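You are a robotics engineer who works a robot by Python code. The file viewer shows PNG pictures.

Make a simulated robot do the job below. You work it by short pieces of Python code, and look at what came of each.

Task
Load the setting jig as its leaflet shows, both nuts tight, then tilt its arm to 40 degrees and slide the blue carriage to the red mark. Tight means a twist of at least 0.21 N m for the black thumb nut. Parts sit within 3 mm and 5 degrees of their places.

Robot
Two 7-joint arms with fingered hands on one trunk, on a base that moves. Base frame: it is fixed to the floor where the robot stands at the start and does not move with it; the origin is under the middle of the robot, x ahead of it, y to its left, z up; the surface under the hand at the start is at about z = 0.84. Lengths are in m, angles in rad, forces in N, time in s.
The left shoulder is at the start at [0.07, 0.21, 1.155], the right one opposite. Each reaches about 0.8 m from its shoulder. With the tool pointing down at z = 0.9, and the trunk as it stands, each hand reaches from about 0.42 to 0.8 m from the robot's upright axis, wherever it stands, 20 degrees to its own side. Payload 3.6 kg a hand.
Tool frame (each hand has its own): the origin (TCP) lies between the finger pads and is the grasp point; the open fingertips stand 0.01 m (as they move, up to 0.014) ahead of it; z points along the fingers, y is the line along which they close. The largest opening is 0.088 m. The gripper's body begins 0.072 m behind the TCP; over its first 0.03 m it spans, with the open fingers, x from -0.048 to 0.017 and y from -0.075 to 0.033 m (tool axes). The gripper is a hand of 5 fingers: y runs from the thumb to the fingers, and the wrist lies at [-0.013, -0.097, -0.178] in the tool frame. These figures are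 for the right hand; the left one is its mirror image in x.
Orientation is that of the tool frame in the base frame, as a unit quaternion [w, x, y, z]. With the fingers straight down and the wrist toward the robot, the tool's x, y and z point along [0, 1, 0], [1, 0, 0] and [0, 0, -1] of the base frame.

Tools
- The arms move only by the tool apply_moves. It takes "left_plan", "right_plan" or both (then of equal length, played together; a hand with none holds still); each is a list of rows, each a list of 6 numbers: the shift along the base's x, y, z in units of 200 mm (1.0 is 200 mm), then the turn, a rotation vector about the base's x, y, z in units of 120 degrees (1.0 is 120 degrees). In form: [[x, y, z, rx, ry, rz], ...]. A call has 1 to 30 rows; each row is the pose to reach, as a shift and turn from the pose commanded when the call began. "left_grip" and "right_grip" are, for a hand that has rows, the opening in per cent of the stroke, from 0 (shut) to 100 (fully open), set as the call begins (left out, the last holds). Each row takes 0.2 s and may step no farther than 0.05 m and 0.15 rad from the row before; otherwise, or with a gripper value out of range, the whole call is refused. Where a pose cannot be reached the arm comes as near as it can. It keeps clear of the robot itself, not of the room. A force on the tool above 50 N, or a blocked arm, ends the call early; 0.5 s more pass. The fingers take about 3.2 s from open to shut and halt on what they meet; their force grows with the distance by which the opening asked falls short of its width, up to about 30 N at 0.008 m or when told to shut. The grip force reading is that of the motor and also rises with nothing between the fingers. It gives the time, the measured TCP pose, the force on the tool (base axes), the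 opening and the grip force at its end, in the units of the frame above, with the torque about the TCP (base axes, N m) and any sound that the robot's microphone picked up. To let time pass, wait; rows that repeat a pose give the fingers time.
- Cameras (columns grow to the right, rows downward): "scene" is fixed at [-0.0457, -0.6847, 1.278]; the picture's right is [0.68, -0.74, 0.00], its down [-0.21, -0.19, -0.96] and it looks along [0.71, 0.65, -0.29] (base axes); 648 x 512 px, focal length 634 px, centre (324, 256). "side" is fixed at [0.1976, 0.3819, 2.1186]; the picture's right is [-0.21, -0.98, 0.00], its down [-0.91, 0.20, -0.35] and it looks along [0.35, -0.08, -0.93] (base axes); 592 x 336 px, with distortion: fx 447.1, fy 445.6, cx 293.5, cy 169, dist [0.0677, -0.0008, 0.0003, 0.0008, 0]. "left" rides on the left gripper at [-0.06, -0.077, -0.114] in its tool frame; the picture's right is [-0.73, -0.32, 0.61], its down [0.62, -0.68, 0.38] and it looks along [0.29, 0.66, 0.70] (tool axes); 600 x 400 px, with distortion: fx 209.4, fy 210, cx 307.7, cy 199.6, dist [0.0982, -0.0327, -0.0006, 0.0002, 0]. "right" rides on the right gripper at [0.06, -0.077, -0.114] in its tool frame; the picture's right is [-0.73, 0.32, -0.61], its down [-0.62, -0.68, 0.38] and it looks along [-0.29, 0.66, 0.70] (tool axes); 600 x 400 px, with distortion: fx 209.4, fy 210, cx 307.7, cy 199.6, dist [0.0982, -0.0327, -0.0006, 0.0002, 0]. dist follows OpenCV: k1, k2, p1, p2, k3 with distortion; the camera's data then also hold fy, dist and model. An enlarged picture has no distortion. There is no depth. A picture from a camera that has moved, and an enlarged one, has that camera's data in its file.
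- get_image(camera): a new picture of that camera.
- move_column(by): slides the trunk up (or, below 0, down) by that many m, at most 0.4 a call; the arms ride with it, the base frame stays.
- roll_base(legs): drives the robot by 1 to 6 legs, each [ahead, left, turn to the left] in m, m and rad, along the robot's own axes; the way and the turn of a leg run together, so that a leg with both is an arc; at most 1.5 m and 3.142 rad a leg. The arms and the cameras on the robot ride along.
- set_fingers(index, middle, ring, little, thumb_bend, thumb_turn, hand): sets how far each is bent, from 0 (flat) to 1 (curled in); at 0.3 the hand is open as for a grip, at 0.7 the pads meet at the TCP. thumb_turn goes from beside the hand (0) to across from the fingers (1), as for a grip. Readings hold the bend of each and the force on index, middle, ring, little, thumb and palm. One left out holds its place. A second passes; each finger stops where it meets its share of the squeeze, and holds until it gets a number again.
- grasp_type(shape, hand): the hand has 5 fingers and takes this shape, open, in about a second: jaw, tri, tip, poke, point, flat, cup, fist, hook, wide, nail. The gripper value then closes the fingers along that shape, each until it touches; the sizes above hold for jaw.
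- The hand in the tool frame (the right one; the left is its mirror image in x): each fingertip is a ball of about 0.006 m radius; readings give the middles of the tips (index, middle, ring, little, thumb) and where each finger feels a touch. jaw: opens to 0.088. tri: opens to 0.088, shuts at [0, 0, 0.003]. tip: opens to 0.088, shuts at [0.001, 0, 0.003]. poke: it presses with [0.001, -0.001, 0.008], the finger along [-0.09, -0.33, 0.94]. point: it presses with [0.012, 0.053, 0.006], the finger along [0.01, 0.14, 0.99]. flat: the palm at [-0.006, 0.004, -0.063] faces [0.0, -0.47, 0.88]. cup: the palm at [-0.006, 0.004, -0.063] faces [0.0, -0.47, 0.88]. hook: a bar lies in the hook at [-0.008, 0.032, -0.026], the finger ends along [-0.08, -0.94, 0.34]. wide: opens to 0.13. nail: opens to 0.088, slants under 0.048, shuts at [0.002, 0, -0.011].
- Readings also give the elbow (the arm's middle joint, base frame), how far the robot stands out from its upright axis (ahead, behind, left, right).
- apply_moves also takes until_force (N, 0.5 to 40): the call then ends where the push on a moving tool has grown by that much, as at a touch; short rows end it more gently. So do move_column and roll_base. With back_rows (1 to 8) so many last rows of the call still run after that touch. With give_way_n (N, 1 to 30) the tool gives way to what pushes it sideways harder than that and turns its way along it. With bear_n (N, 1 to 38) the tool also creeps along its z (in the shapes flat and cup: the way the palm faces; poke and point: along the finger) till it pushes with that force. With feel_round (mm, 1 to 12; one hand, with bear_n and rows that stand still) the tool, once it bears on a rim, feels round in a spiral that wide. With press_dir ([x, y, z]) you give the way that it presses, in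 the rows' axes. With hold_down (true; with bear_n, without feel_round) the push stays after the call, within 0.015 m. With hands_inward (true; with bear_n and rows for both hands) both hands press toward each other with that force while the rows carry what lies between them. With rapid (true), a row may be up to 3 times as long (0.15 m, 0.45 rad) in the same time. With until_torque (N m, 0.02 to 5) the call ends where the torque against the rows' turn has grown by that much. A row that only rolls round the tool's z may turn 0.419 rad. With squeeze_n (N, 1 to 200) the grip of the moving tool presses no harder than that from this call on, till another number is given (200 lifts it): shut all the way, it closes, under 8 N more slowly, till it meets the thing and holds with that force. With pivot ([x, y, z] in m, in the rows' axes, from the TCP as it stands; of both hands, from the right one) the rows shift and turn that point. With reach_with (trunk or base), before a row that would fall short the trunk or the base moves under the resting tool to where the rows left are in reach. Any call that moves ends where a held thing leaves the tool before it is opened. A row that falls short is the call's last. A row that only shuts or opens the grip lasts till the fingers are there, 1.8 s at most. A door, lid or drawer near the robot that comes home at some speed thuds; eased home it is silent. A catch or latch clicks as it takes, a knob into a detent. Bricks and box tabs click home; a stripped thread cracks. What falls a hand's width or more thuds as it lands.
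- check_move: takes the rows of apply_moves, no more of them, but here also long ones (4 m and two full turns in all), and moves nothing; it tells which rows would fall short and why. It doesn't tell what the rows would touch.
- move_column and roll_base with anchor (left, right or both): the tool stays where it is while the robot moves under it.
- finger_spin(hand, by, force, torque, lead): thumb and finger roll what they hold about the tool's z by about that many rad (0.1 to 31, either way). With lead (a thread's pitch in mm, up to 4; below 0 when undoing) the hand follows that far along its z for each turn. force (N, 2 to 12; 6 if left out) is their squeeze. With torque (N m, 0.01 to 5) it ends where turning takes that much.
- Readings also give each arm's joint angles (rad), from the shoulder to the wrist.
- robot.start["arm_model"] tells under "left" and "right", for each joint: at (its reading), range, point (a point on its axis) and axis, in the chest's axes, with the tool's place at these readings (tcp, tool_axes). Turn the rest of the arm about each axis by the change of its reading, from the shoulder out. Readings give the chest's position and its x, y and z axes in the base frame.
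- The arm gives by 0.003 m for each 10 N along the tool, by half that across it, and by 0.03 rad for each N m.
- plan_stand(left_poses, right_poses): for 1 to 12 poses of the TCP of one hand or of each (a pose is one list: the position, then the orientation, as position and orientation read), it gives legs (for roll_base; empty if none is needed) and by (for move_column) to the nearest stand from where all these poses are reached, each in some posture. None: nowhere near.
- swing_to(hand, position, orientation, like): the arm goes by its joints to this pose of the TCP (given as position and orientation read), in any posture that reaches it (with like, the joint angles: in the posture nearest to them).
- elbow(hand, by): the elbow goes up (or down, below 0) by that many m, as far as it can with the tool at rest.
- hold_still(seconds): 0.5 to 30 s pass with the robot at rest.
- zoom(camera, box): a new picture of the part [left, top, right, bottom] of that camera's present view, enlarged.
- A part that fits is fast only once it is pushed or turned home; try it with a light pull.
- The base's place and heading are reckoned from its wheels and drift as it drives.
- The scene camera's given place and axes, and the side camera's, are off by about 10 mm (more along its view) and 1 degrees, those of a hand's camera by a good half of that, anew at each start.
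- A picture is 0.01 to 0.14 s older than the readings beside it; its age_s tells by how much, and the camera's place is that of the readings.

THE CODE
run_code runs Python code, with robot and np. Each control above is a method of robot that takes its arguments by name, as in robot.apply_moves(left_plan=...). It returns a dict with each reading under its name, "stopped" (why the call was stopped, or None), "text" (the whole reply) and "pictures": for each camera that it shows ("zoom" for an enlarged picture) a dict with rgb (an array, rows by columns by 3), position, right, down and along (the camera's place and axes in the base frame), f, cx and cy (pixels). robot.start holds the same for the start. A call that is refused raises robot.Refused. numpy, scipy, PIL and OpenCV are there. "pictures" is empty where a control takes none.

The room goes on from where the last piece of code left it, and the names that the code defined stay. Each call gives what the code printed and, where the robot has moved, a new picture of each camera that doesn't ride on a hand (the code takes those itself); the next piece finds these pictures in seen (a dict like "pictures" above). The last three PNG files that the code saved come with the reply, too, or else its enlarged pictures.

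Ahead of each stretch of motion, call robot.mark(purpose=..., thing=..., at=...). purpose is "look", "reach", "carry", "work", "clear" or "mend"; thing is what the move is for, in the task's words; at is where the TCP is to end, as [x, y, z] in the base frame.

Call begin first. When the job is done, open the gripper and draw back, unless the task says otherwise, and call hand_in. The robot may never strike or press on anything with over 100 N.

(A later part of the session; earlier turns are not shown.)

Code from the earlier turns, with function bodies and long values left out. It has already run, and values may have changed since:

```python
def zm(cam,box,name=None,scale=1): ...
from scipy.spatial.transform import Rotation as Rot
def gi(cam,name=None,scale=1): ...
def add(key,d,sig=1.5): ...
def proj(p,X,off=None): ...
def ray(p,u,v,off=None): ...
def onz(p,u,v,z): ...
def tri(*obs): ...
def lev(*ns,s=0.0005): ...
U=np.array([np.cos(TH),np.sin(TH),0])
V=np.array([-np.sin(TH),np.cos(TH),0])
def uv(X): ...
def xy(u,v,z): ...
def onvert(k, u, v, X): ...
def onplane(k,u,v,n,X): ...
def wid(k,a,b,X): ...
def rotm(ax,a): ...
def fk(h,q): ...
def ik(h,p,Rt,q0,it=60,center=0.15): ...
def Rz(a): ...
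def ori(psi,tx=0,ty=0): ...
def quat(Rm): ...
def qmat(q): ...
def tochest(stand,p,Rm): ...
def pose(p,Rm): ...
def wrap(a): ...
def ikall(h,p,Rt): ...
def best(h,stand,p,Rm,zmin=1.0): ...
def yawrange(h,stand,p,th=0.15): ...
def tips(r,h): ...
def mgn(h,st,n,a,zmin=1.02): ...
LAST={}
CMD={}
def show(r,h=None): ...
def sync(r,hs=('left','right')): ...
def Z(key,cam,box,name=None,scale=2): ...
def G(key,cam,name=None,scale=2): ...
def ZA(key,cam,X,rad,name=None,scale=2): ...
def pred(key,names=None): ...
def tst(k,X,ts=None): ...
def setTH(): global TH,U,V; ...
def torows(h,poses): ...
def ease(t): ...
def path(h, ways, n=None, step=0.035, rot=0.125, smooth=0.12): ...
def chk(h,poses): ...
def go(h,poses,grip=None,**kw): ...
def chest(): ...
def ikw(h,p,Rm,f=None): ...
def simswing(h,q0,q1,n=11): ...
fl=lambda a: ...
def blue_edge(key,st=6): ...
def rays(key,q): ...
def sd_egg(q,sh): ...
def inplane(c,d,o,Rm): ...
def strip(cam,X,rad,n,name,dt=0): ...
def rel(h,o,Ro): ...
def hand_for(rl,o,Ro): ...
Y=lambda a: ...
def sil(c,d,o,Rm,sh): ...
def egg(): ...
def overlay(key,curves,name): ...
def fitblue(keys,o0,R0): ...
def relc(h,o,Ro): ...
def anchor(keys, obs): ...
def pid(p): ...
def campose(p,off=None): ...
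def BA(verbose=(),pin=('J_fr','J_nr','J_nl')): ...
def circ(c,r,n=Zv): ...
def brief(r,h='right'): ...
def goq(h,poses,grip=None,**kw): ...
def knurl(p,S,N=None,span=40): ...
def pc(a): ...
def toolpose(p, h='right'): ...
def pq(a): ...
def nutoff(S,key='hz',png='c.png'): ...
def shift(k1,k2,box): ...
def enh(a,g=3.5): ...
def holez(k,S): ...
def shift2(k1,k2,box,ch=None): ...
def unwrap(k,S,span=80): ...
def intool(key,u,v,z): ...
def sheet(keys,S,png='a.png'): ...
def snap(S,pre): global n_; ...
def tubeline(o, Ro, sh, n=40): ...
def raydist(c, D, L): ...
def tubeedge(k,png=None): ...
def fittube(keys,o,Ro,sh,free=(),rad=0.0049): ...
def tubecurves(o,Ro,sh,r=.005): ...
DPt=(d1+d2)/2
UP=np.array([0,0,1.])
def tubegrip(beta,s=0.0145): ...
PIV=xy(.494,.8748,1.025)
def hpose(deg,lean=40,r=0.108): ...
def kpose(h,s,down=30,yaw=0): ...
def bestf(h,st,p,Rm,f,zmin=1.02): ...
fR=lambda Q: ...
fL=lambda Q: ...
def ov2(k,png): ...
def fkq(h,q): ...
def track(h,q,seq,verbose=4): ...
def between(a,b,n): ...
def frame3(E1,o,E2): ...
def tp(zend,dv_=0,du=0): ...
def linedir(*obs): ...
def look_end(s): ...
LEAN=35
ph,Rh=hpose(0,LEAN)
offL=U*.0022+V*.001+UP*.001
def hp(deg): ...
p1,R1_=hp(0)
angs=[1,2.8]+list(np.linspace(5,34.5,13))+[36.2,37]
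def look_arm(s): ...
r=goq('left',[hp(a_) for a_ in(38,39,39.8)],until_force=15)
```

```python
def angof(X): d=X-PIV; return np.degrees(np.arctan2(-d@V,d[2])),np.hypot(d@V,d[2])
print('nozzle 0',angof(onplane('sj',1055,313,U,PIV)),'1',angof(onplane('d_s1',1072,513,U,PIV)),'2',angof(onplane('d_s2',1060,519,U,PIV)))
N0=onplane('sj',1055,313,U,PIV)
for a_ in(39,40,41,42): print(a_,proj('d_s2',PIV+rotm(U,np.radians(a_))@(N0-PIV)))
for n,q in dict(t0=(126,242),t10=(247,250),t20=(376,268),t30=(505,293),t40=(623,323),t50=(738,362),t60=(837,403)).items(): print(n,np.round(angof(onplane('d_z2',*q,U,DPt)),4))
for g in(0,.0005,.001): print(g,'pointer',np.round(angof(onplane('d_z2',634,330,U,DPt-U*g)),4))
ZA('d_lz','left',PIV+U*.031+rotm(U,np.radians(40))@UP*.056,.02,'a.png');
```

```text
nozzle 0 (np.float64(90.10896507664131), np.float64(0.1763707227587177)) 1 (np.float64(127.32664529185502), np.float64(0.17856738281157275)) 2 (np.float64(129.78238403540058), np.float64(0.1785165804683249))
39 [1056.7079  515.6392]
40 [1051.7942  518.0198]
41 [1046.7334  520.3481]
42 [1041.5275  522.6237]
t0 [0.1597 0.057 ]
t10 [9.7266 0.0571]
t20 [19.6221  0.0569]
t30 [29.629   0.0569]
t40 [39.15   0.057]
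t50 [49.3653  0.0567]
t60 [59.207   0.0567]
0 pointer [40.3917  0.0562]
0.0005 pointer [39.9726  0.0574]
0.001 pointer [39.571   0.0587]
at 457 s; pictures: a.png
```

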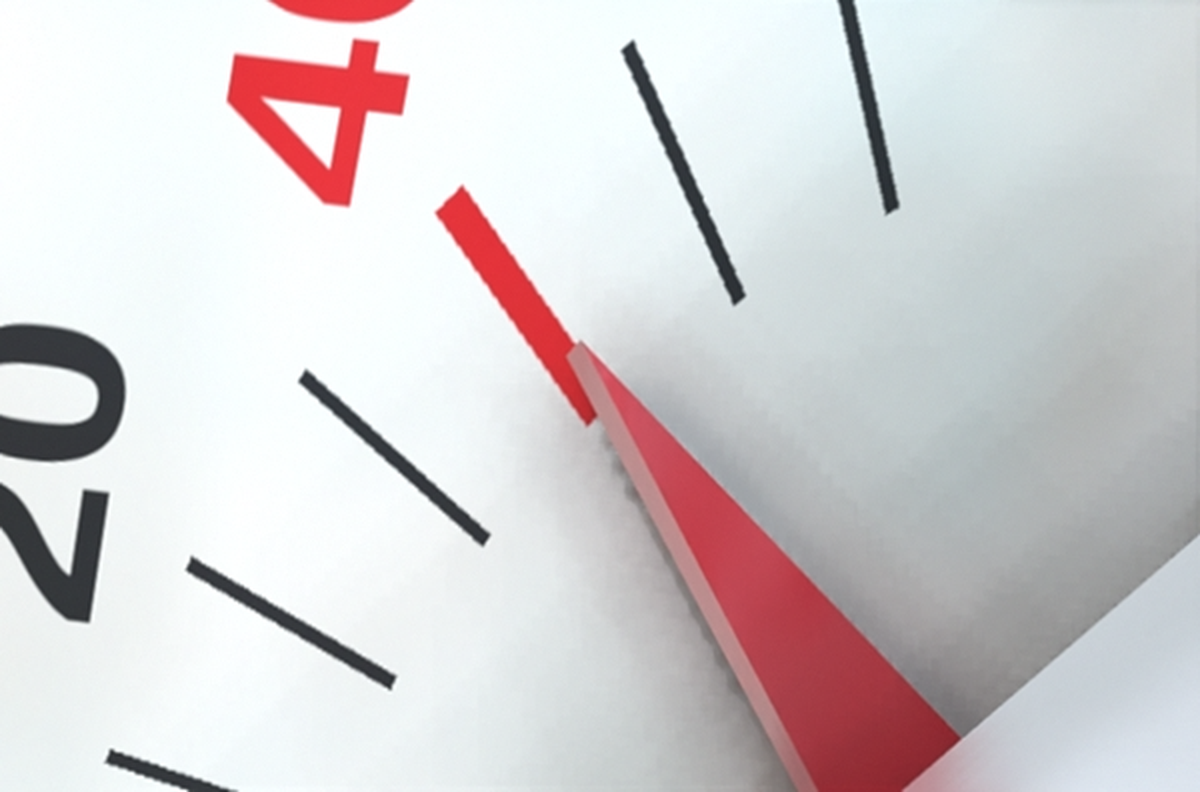

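```python
KN=xy(.4881,.8753,.900); DN,YW=32,-40
def kp(s):
    p,Rm=kpose('left',s,DN,YW); return p+offL,Rm
def seg(a,b,r,n=5): return [(np.array(a)*(1-f)+np.array(b)*f,r) for f in np.linspace(0,1,n)]
HP=[]
for x in(-.007,.007): HP+=seg((x,.028,.003),(x,.046,-.035),.008)+seg((x,.046,-.035),(x,.025,-.08),.01)
HP+=seg((0,-.028,.003),(0,-.042,-.03),.009)+seg((0,-.042,-.03),(0,-.035,-.08),.014)+seg((.02,0,-.04),(.04,.02,-.045),.012)+seg((.035,.01,-.08),(.03,-.05,-.11),.018)+seg((0,.015,-.085),(0,-.05,-.115),.018)+seg((.013,-.065,-.135),(.013,-.097,-.178),.045)+seg((-.06,-.08,-.12),(-.065,-.09,-.13),.025)
HPp=np.array([a for a,b in HP]); HPr=np.array([b for a,b in HP])
def boxd(X,lo,hi): return np.linalg.norm(np.maximum(np.maximum(np.array(lo)-X,X-np.array(hi)),0),axis=1)
def clear(p,Rm,s=0):
    X=p-offL+HPp@Rm.T; L=(X-PIV+V*s)@np.c_[U,V,UP]; A=L@rotm(np.array([1.,0,0]),np.radians(40))
    hd=np.hypot(np.hypot(A[:,0],A[:,2]),A[:,1]-np.clip(A[:,1],-.17,.125))-.013
    return {n:round(float((d-HPr).min()),3) for n,d in dict(rod=hd,box=boxd(A,[-.025,-.055,-.026],[.03,.053,.026]),dial=boxd(L,[.03,-.1,0],[.04,.04,.102]),col=boxd(L,[.028,-.035,-.17],[.09,.035,0]),base=X[:,2]-.86).items()}
H=CMD['left']; K0=kp(0); B=between(H,K0,10); print(np.degrees(Rot.from_matrix(K0[1]@H[1].T).magnitude()))
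pl=[H,H,(H[0]-H[1][:,2]*.002,H[1]),(H[0]-H[1][:,2]*.012,H[1]),(H[0]-H[1][:,2]*.028+H[1][:,0]*.004,H[1])]; CMD['left']=pl[-1]
pl+=path('left',[(xy(.445,.975,1.095),B[1][1]),(xy(.44,.975,1.0),B[5][1]),(K0[0]-K0[1][:,2]*.055,K0[1])],n=19)+[(K0[0]-K0[1][:,2]*d,K0[1]) for d in(.042,.032,.028)]; CMD['left']=H
for x in pl[4::2]+[K0]: print(uv(x[0]).round(3),clear(*x))
print(robot.check_move(left_plan=torows('left',pl+[K0,kp(.07)]))['text'])
```

```text
107.92580980930838
[0.48  0.947 1.116] {'rod': 0.016, 'box': 0.045, 'dial': 0.018, 'col': 0.092, 'base': 0.23}
[0.468 0.956 1.109] {'rod': 0.003, 'box': 0.049, 'dial': 0.032, 'col': 0.093, 'base': 0.223}
[0.45  0.971 1.095] {'rod': 0.0, 'box': 0.056, 'dial': 0.056, 'col': 0.098, 'base': 0.208}
[0.444 0.975 1.072] {'rod': 0.008, 'box': 0.048, 'dial': 0.067, 'col': 0.091, 'base': 0.184}
[0.442 0.975 1.044] {'rod': 0.011, 'box': 0.036, 'dial': 0.074, 'col': 0.082, 'base': 0.157}
[0.441 0.975 1.017] {'rod': 0.029, 'box': 0.039, 'dial': 0.078, 'col': 0.081, 'base': 0.131}
[0.442 0.967 0.993] {'rod': 0.049, 'box': 0.045, 'dial': 0.078, 'col': 0.077, 'base': 0.109}
[0.445 0.948 0.972] {'rod': 0.061, 'box': 0.047, 'dial': 0.075, 'col': 0.065, 'base': 0.092}
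[0.449 0.928 0.953] {'rod': 0.075, 'box': 0.055, 'dial': 0.08, 'col': 0.052, 'base': 0.076}
[0.453 0.911 0.935] {'rod': 0.078, 'box': 0.055, 'dial': 0.091, 'col': 0.044, 'base': 0.054}
[0.462 0.9   0.924] {'rod': 0.073, 'box': 0.052, 'dial': 0.091, 'col': 0.032, 'base': 0.041}
[0.471 0.893 0.917] {'rod': 0.069, 'box': 0.051, 'dial': 0.09, 'col': 0.023, 'base': 0.034}
[0.489 0.877 0.902] {'rod': 0.064, 'box': 0.047, 'dial': 0.092, 'col': 0.004, 'base': 0.019}
every row is in reach
left fingertips at the last pose, as now bent (base frame): [[0.701, 0.654, 0.905], [0.697, 0.661, 0.894], [0.649, 0.697, 0.912], [0.643, 0.704, 0.905], [0.672, 0.641, 0.899]]
at 457 s; pictures: scene, side
```

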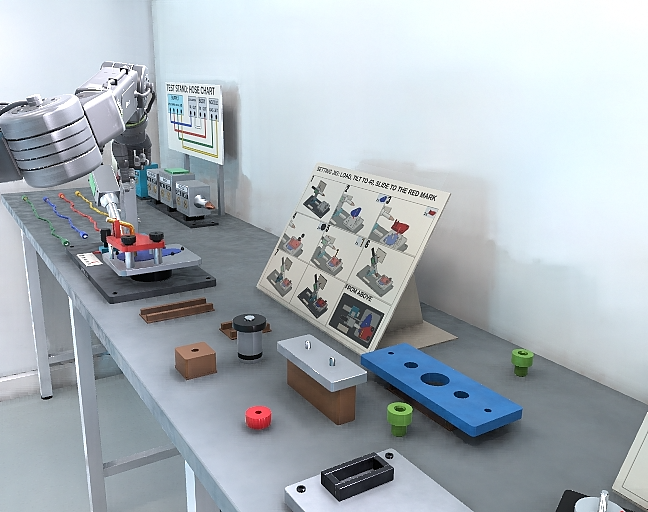

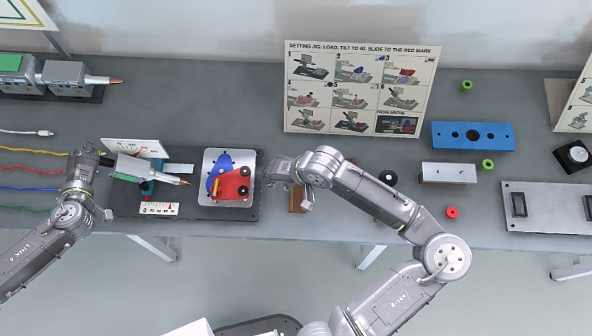

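```python
pl=[H,H,(H[0]-H[1][:,2]*.002,H[1]),(H[0]-H[1][:,2]*.012,H[1]),(H[0]-H[1][:,2]*.028+H[1][:,0]*.004,H[1])]; CMD['left']=pl[-1]
pl+=path('left',[(xy(.43,.97,1.125),B[1][1]),(xy(.42,.975,1.02),B[5][1]),(K0[0]-K0[1][:,2]*.055,K0[1])],n=19)+[(K0[0]-K0[1][:,2]*d,K0[1]) for d in(.042,.032,.028)]; CMD['left']=H
cm=min(min(clear(*x).values()) for x in pl[4:]); t=robot.check_move(left_plan=torows('left',pl+[K0,kp(.07)]))['text']; print(cm,t)
if cm>.012 and 'every row' in t:
    robot.mark(purpose='clear',thing="the jig's arm",at=fl(pl[4][0]))
    r=go('left',pl[:5],grip=48)
    robot.mark(purpose='reach',thing='blue carriage (black knob)',at=fl(K0[0]))
    r=go('left',pl[5:])
    ZA('k_s','side',KN+UP*.03,.09,'a.png'); ZA('k_c','scene',KN-U*.01,.06,'b.png'); ZA('k_l','left',KN,.06,'c.png')
    for k in('k_s','k_c','k_l'): print(k,proj(k,tips(LAST,'left')[[0,1,4]]).round().tolist(),proj(k,np.r_[KN[:2],.9164]).round())
```

```text
0.013 every row is in reach
left fingertips at the last pose, as now bent (base frame): [[0.701, 0.654, 0.905], [0.697, 0.661, 0.894], [0.649, 0.697, 0.912], [0.643, 0.704, 0.905], [0.672, 0.641, 0.899]]
t 459.7 stopped: None
left uvz [0.4797 0.9501 1.1148] psi -23.9 z [ 0.5684  0.5242 -0.6342] F [-0.4 -0.3 -0.1] T [0.   0.02 0.01] gap 0.0425 gf 0.0 [0.0, 0.0, 0.0, 0.0, 0.0, 0.0]
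  q [1.936, 1.037, -1.88, 2.056, 0.412, -0.93, 0.766]
  | left joints allow a turn about the tool's z of: [2.793, -0.524]
  err mm [-0.2  3.2 -0.8]
t 465.3 stopped: None
left uvz [0.4699 0.8945 0.9142] psi 50.0 z [ 0.6519 -0.5442 -0.5281] F [ 0.7 -0.7 -0.3] T [ 0.01  0.02 -0.03] gap 0.0425 gf 0.0 [0.0, 0.0, 0.1, 0.0, 0.0, 0.1]
  q [1.199, 1.058, -1.632, 1.941, 0.019, -0.672, 2.698]
  | left joints allow a turn about the tool's z of: [0.698, -2.793]
  err mm [-0.9  1.9 -2.7]
k_s [[472.0, 326.0], [465.0, 362.0], [599.0, 476.0]] [601. 349.]
k_c [[684.0, 293.0], [622.0, 385.0], [419.0, 444.0]] [720. 372.]
k_l [[471.0, 190.0], [404.0, 244.0], [577.0, 542.0]] [654. 341.]
at 465 s; pictures: scene, side, a.png, b.png, c.png
```

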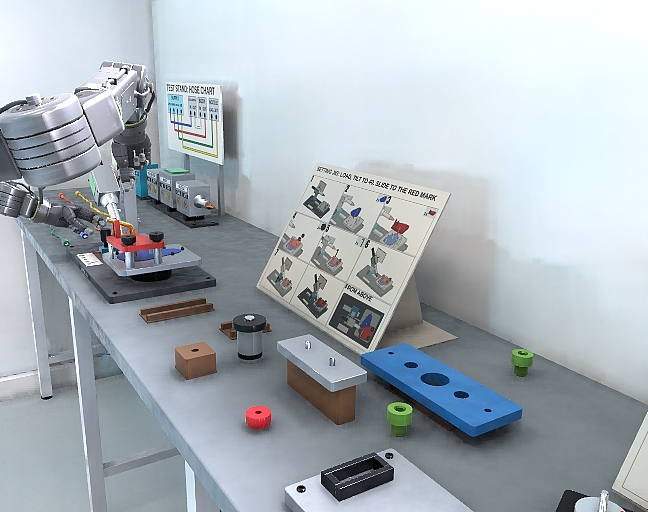

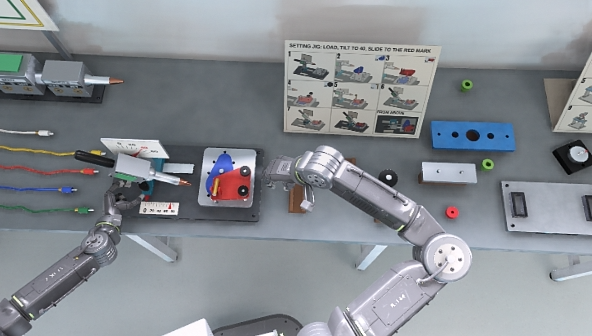

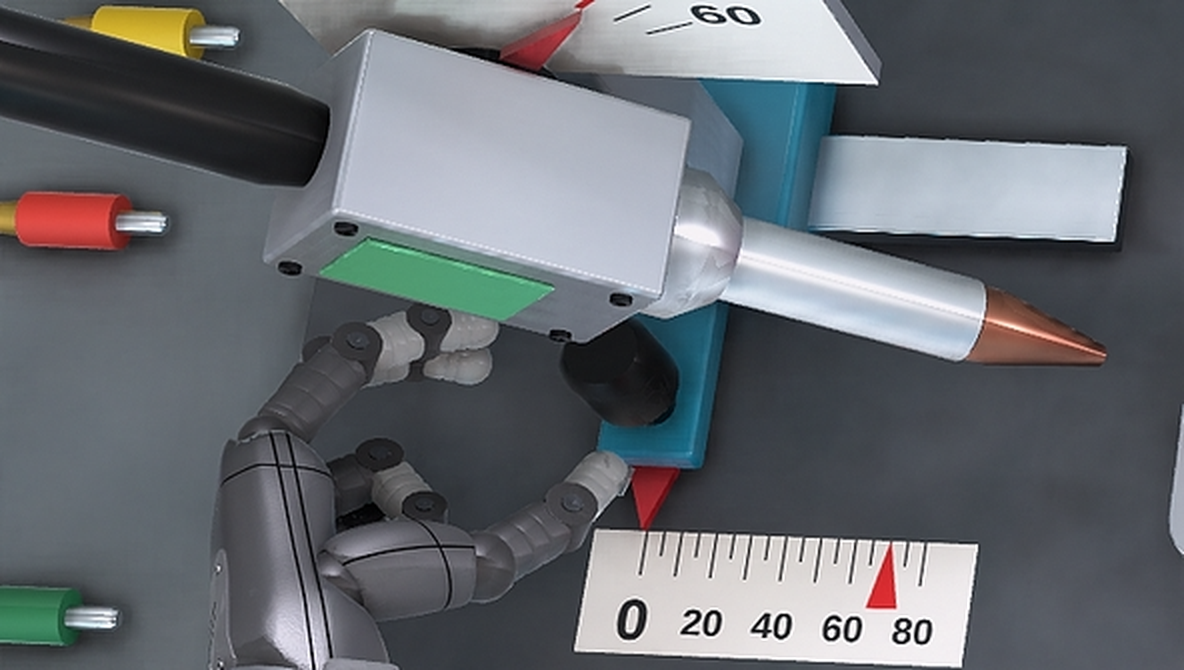

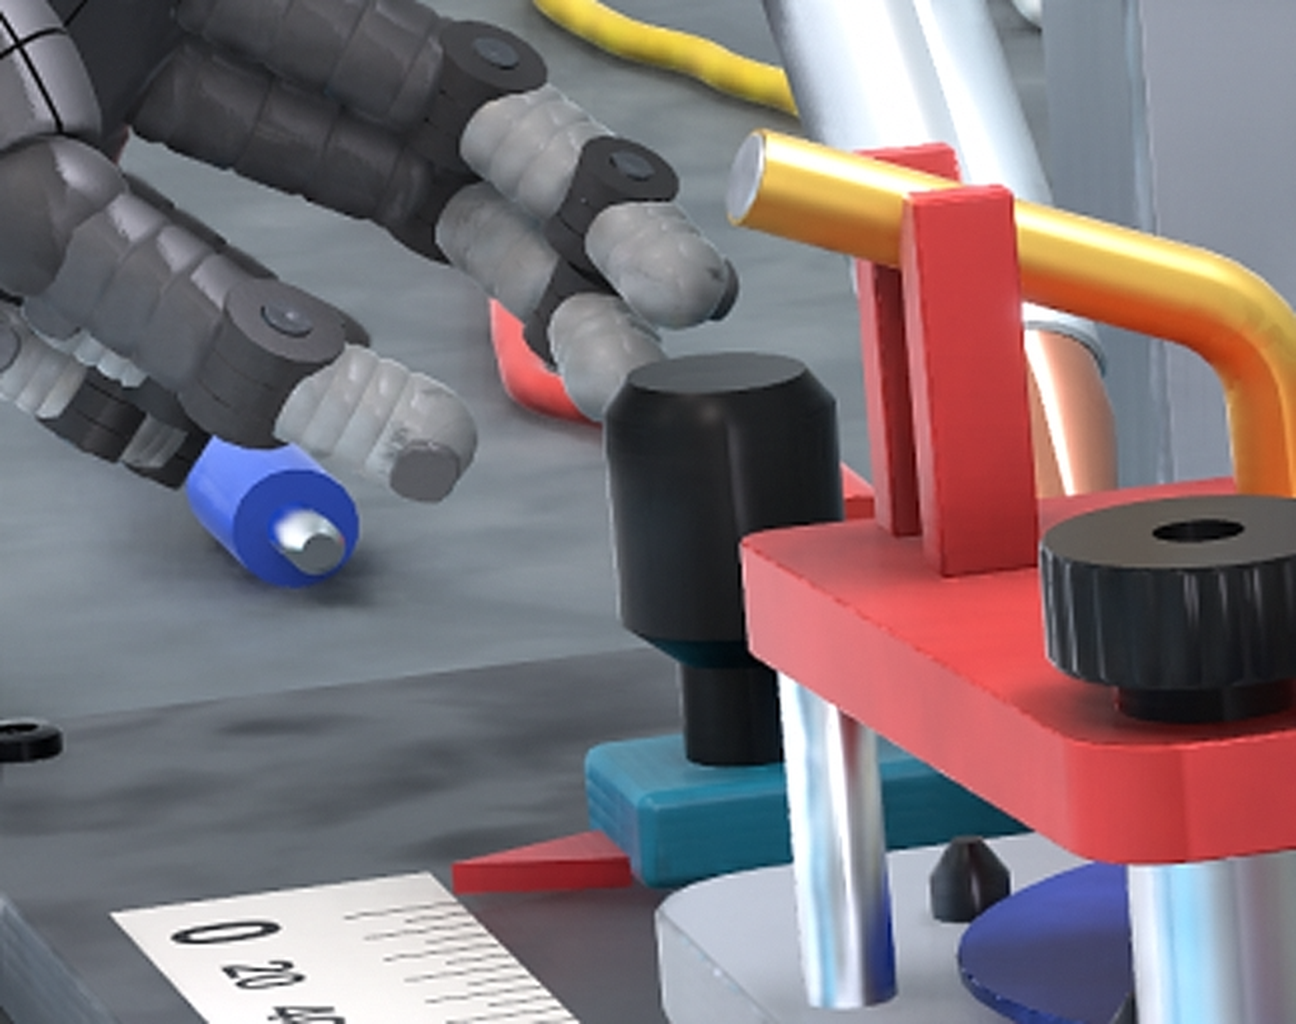

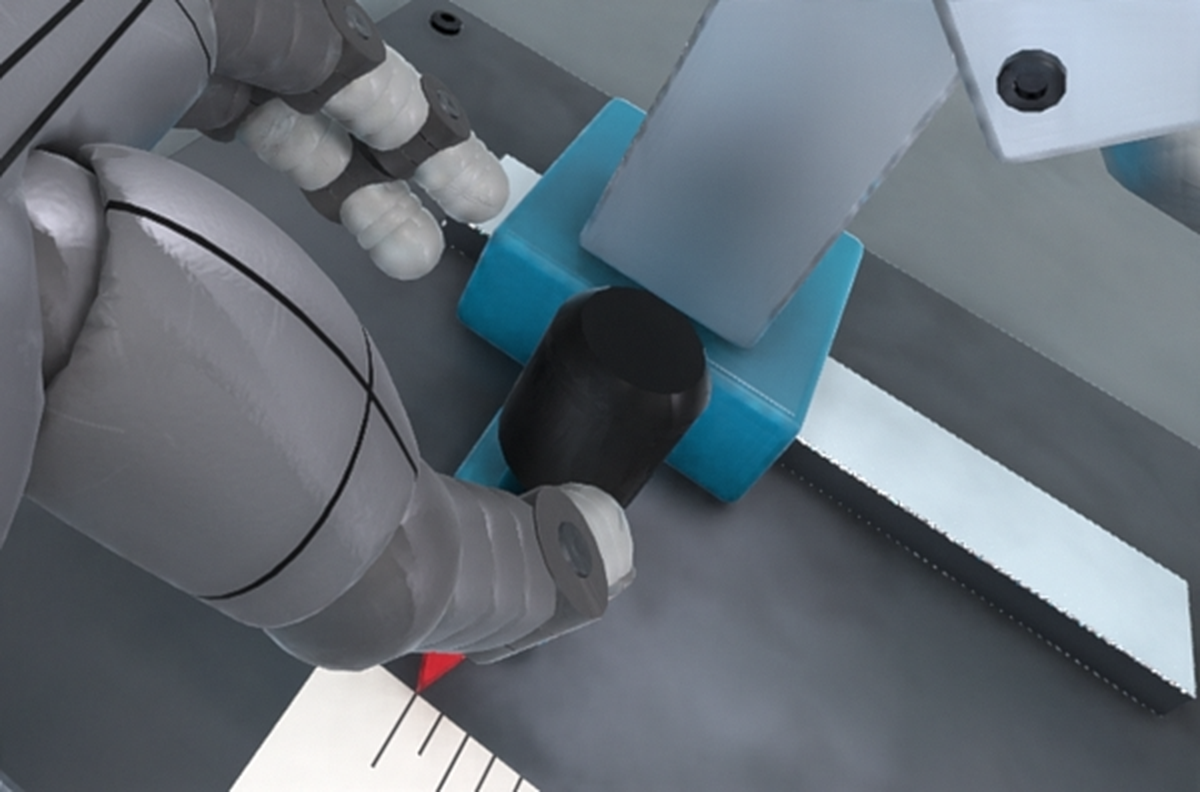

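```python
offL=offL+U*-.0008+V*-.0015-UP*.0008
K0=kp(0)
r=go('left',[(K0[0]-K0[1][:,2]*d,K0[1]) for d in(.022,.012,.004,0)],grip=42)
r=goq('left',[K0]*8,grip=0,squeeze_n=17); print(r['left_fingertips'],r['left_finger_gap'],r['left_finger_force'])
def look_car(s,v):
    ZA('m_s'+s,'side',xy(.475,v-.03,.9),.075,'a.png'); ZA('m_c'+s,'scene',xy(.48,v-.03,.9),.06,'b.png'); ZA('m_l'+s,'left',xy(.47,v,.88),.06,'c.png')
look_car('0',.875)
```

```text
t 466.7 stopped: None
left uvz [0.4877 0.8787 0.8993] psi 50.0 z [ 0.6519 -0.5442 -0.5281] F [-0.7  0.1  0.1] T [-0.01  0.01  0.03] gap 0.035 gf 0.0 [0.0, 0.1, 0.1, 0.1, 0.1, 0.0]
  q [1.115, 0.967, -1.555, 1.869, 0.007, -0.693, 2.667]
  | left joints allow a turn about the tool's z of: [0.698, -2.793]
  err mm [-0.5  2.8 -2. ]
t 469.3 psi 50.1 F [ 0.8 -1.9  0.2] T [0.04, -0.02, -0.04] [4.8, 6.6, 0.0, 0.0, 12.1, 0.0] [[-5.3, 12.4, 0.9], [6.9, 13.4, 3.6], None, None, [0.2, -12.5, 1.5]]  []
[[-0.0072, 0.0146, 0.0026], [0.0071, 0.0166, 0.0039], [0.0211, -0.005, -0.0558], [0.0307, -0.0048, -0.059], [0.0004, -0.0165, 0.0034]] 0.0181 12.1
at 469 s; pictures: scene, side, a.png, b.png, c.png
```

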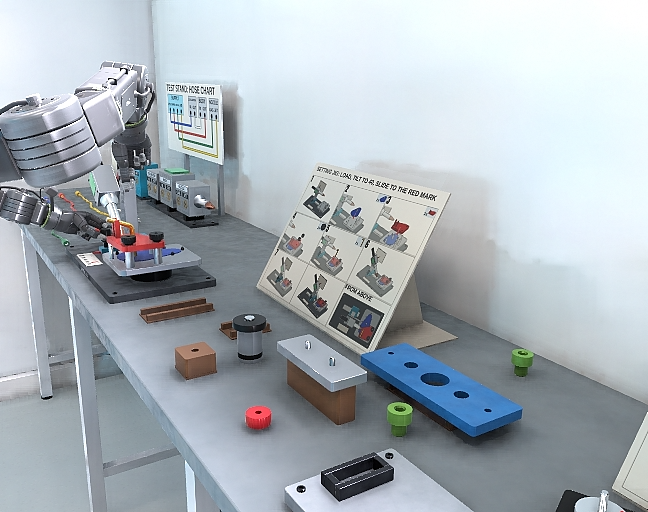

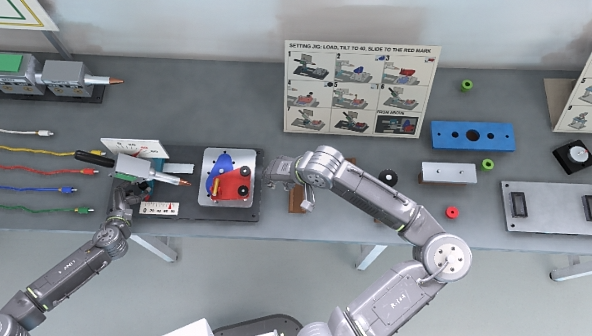

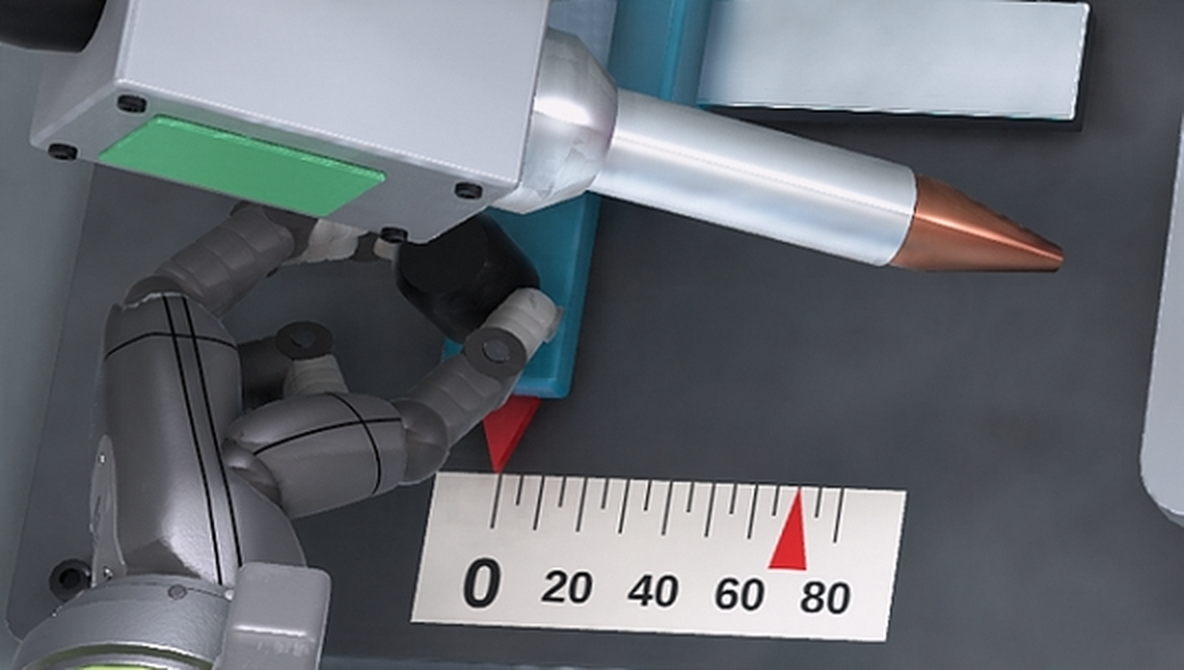

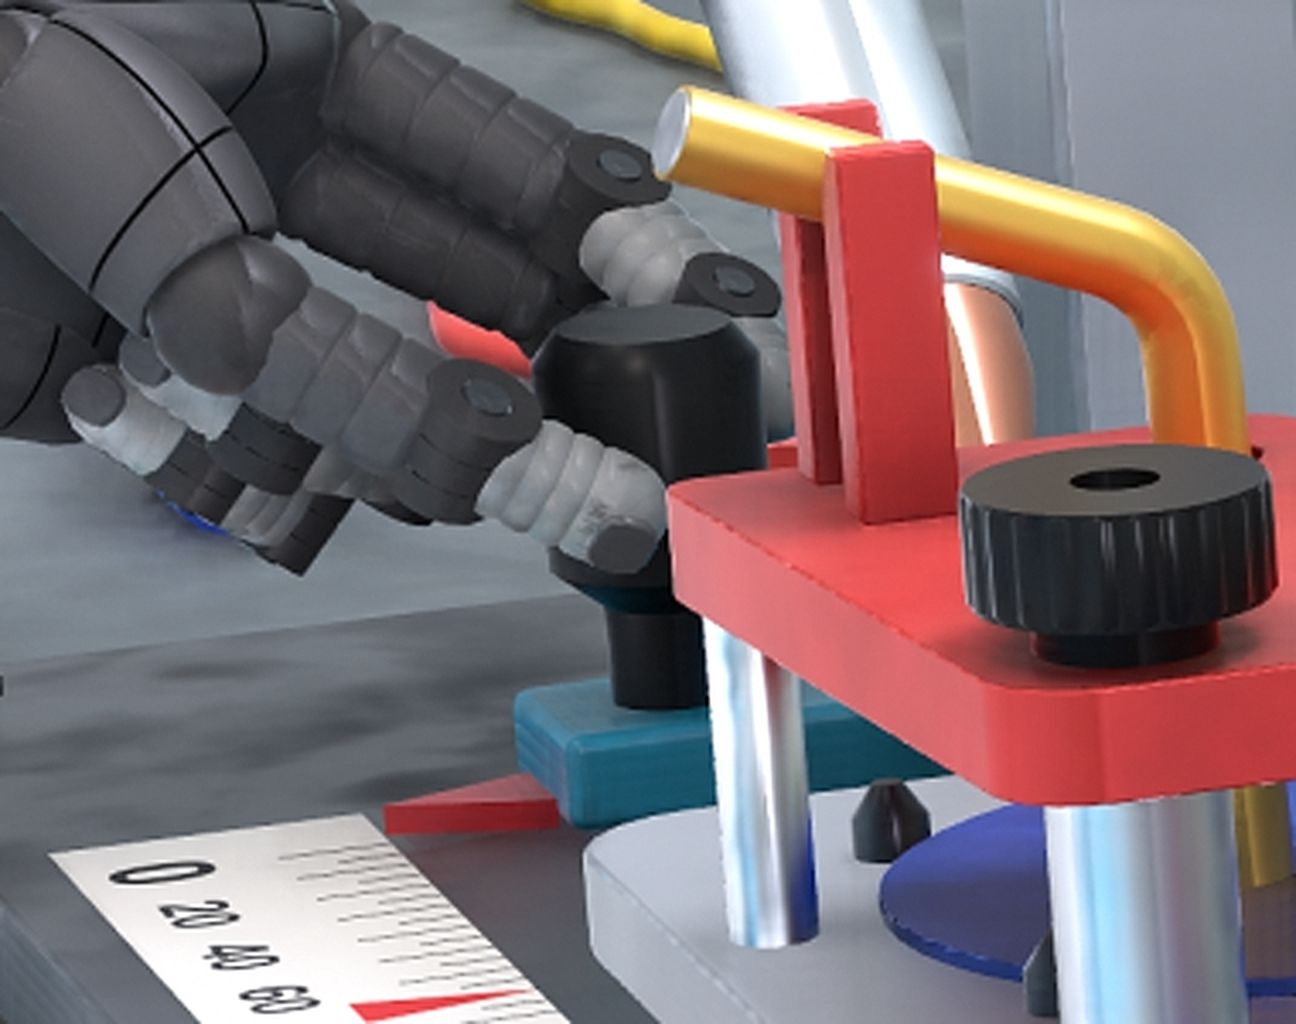

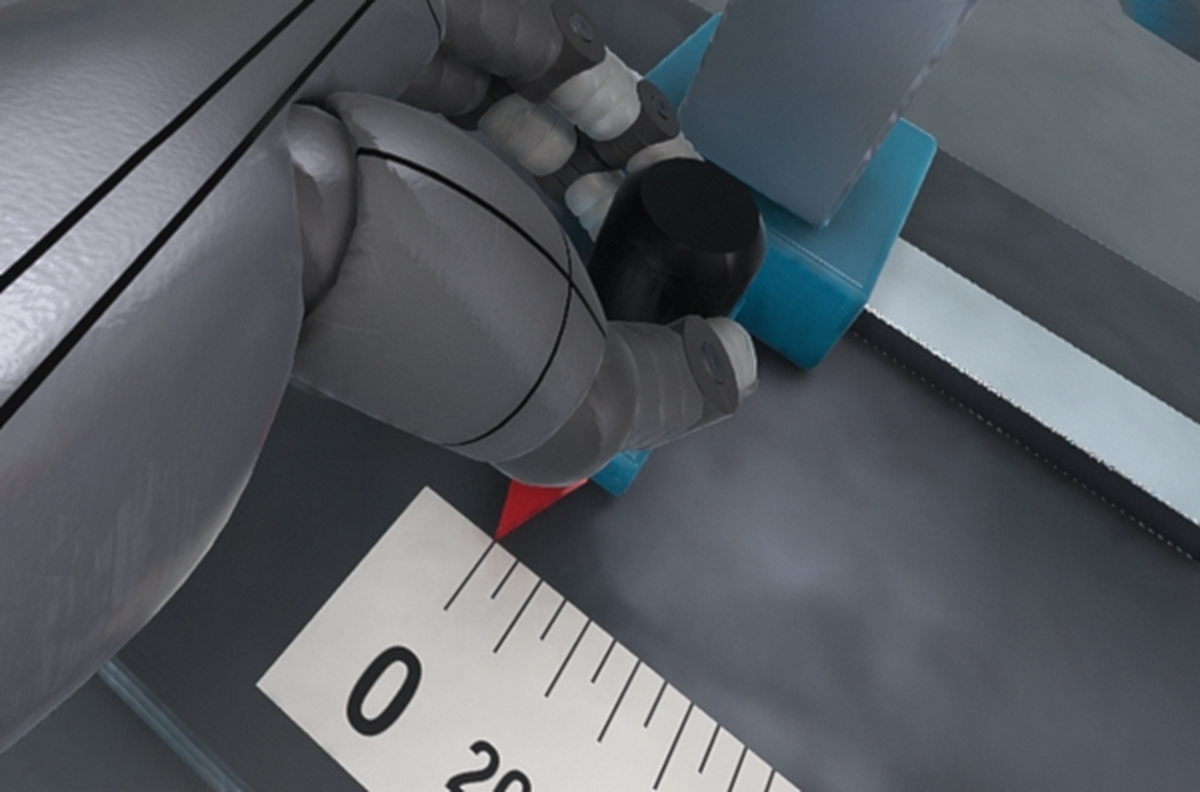

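```python
robot.mark(purpose='work',thing='blue carriage: slide to the red mark',at=fl(kp(.07)[0]))
ss=[.0015,.005]+list(np.linspace(.0095,.061,12))+[.064,.066]
r=goq('left',[kp(s) for s in ss],until_force=14); print(r['left_fingertips'])
look_car('1',.808)
```

```text
t 473.0 psi 50.4 F [6.3 5.4 0.1] T [0.06, -0.04, 0.02] [7.5, 13.7, 0.0, 0.0, 12.5, 0.0] [[-6.8, 12.5, 0.4], [7.6, 14.9, 2.7], None, None, [1.1, -9.6, 1.0]]  []
[[-0.0072, 0.0146, 0.0026], [0.0075, 0.0182, 0.0037], [0.0208, -0.0039, -0.0551], [0.0307, -0.0048, -0.059], [0.0008, -0.0122, 0.0021]]
at 473 s; pictures: scene, side, a.png, b.png, c.png
```

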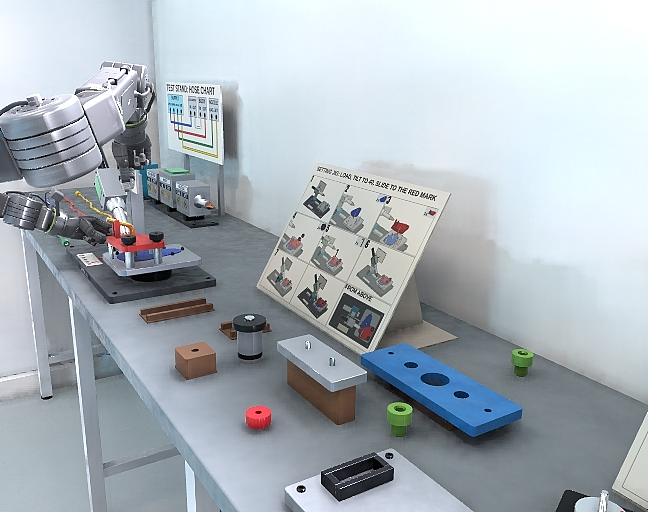

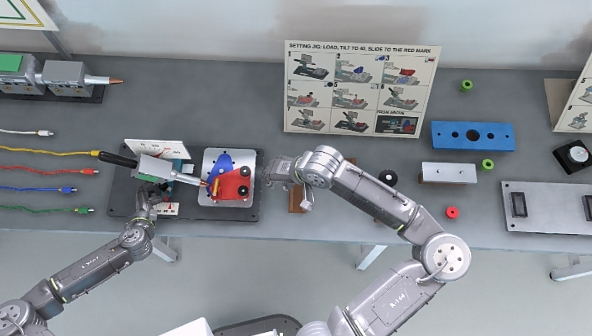

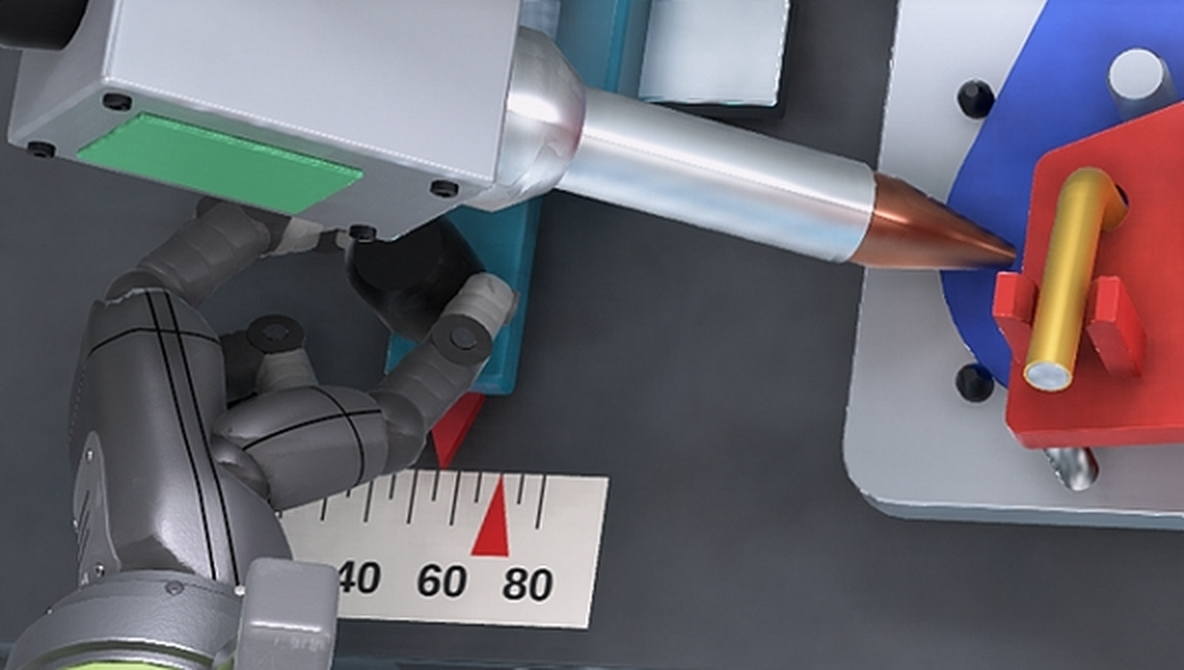

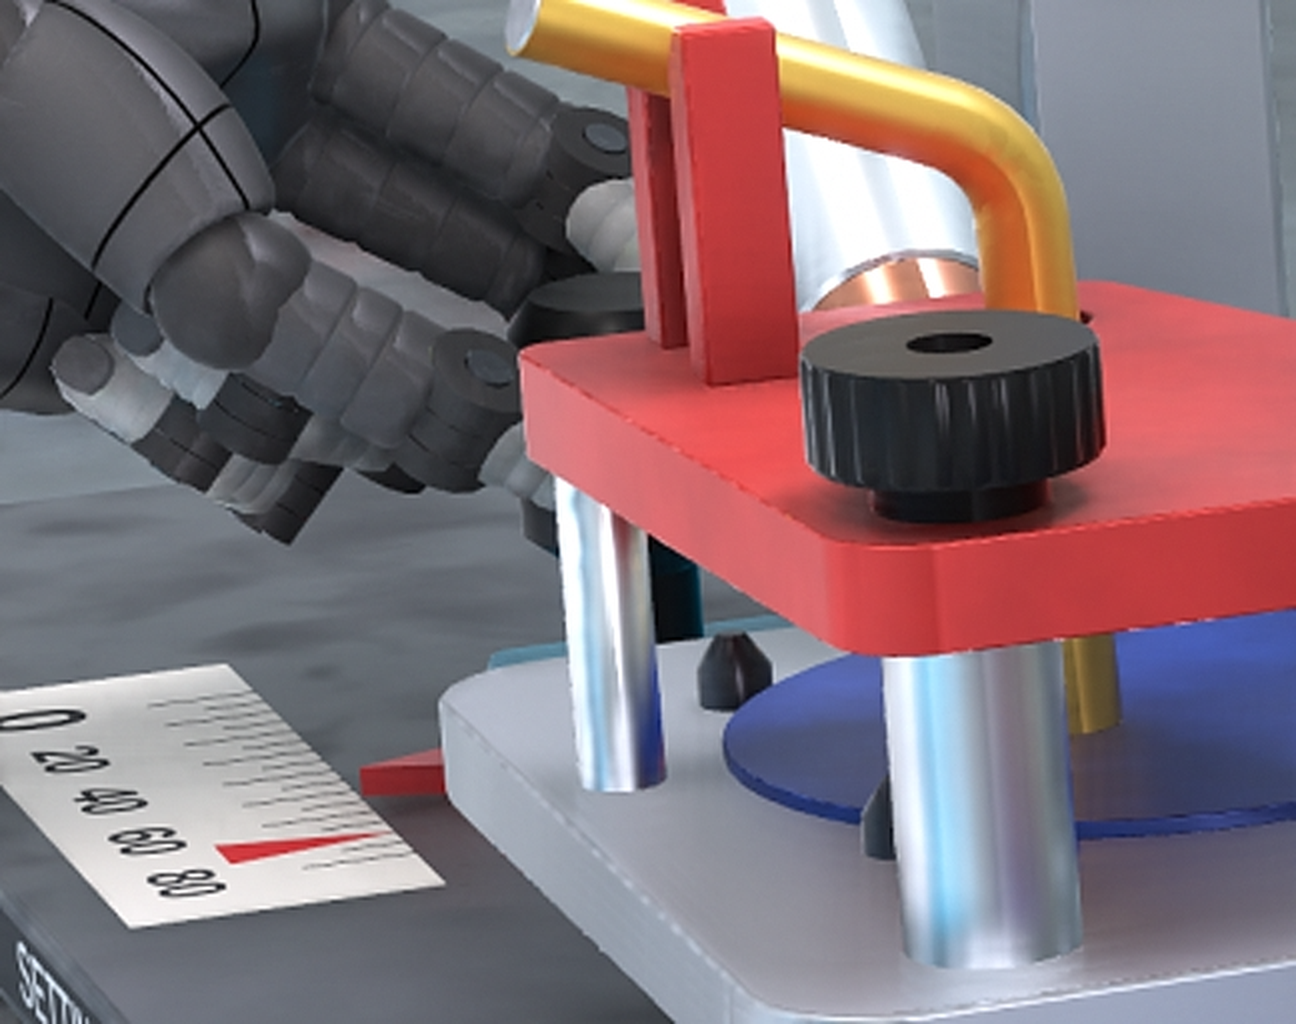

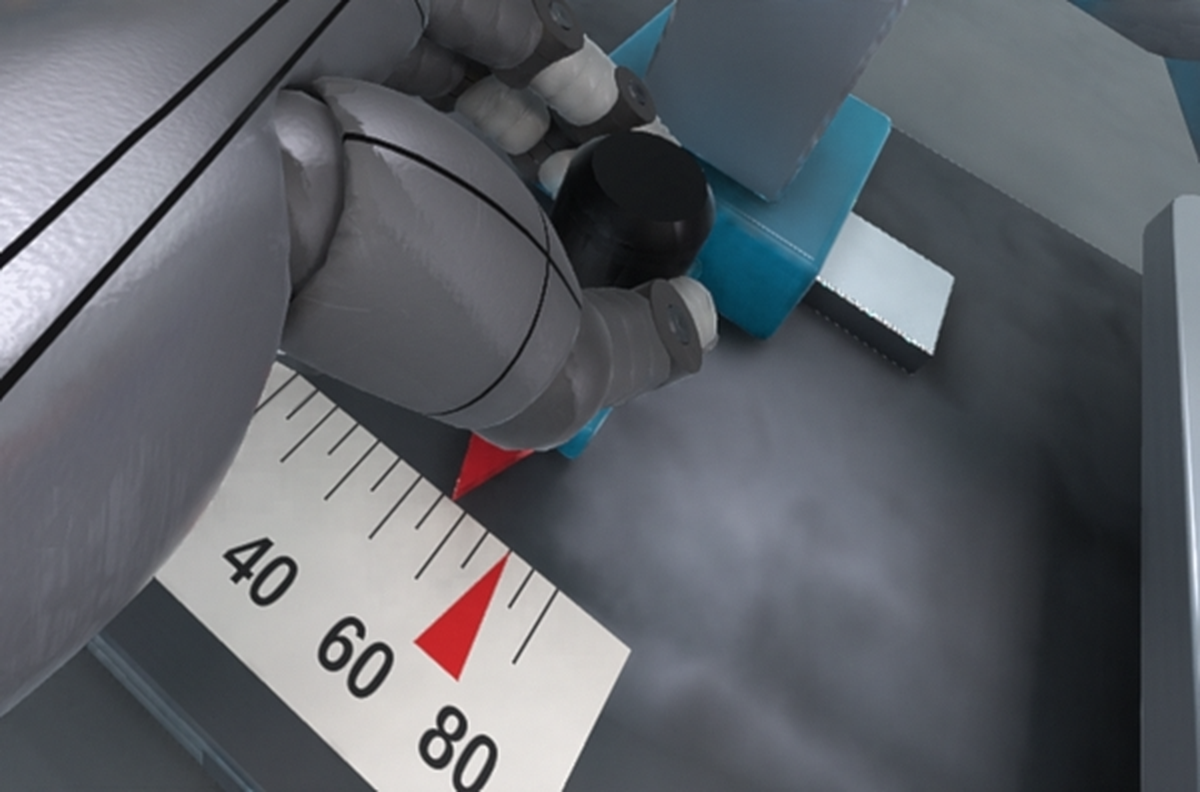

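```python
r=goq('left',[kp(s) for s in(.0675,.070,.0728,.0753,.077)],until_force=8); print(r['left_fingertips'])
def look_ptr(s):
    X=xy(.453,.805,.858)
    ZA('n_s'+s,'side',X,.02,'a.png'); ZA('n_l'+s,'left',X,.02,'b.png'); ZA('m_s'+s,'side',xy(.475,.76,.9),.075,'c.png')
look_ptr('2')
```

```text
t 474.6 psi 50.4 F [ 8.1  6.1 -0.1] T [0.09, 0.0, 0.04] [8.6, 13.3, 0.0, 0.0, 12.0, 0.0] [[-6.1, 11.9, 1.5], [7.8, 15.4, 3.3], None, None, [1.2, -9.2, 1.0]]  []
[[-0.0072, 0.0146, 0.0026], [0.0085, 0.0177, 0.003], [0.0208, -0.0039, -0.0551], [0.0307, -0.0048, -0.059], [0.0008, -0.0122, 0.0021]]
at 475 s; pictures: scene, side, a.png, b.png, c.png
```

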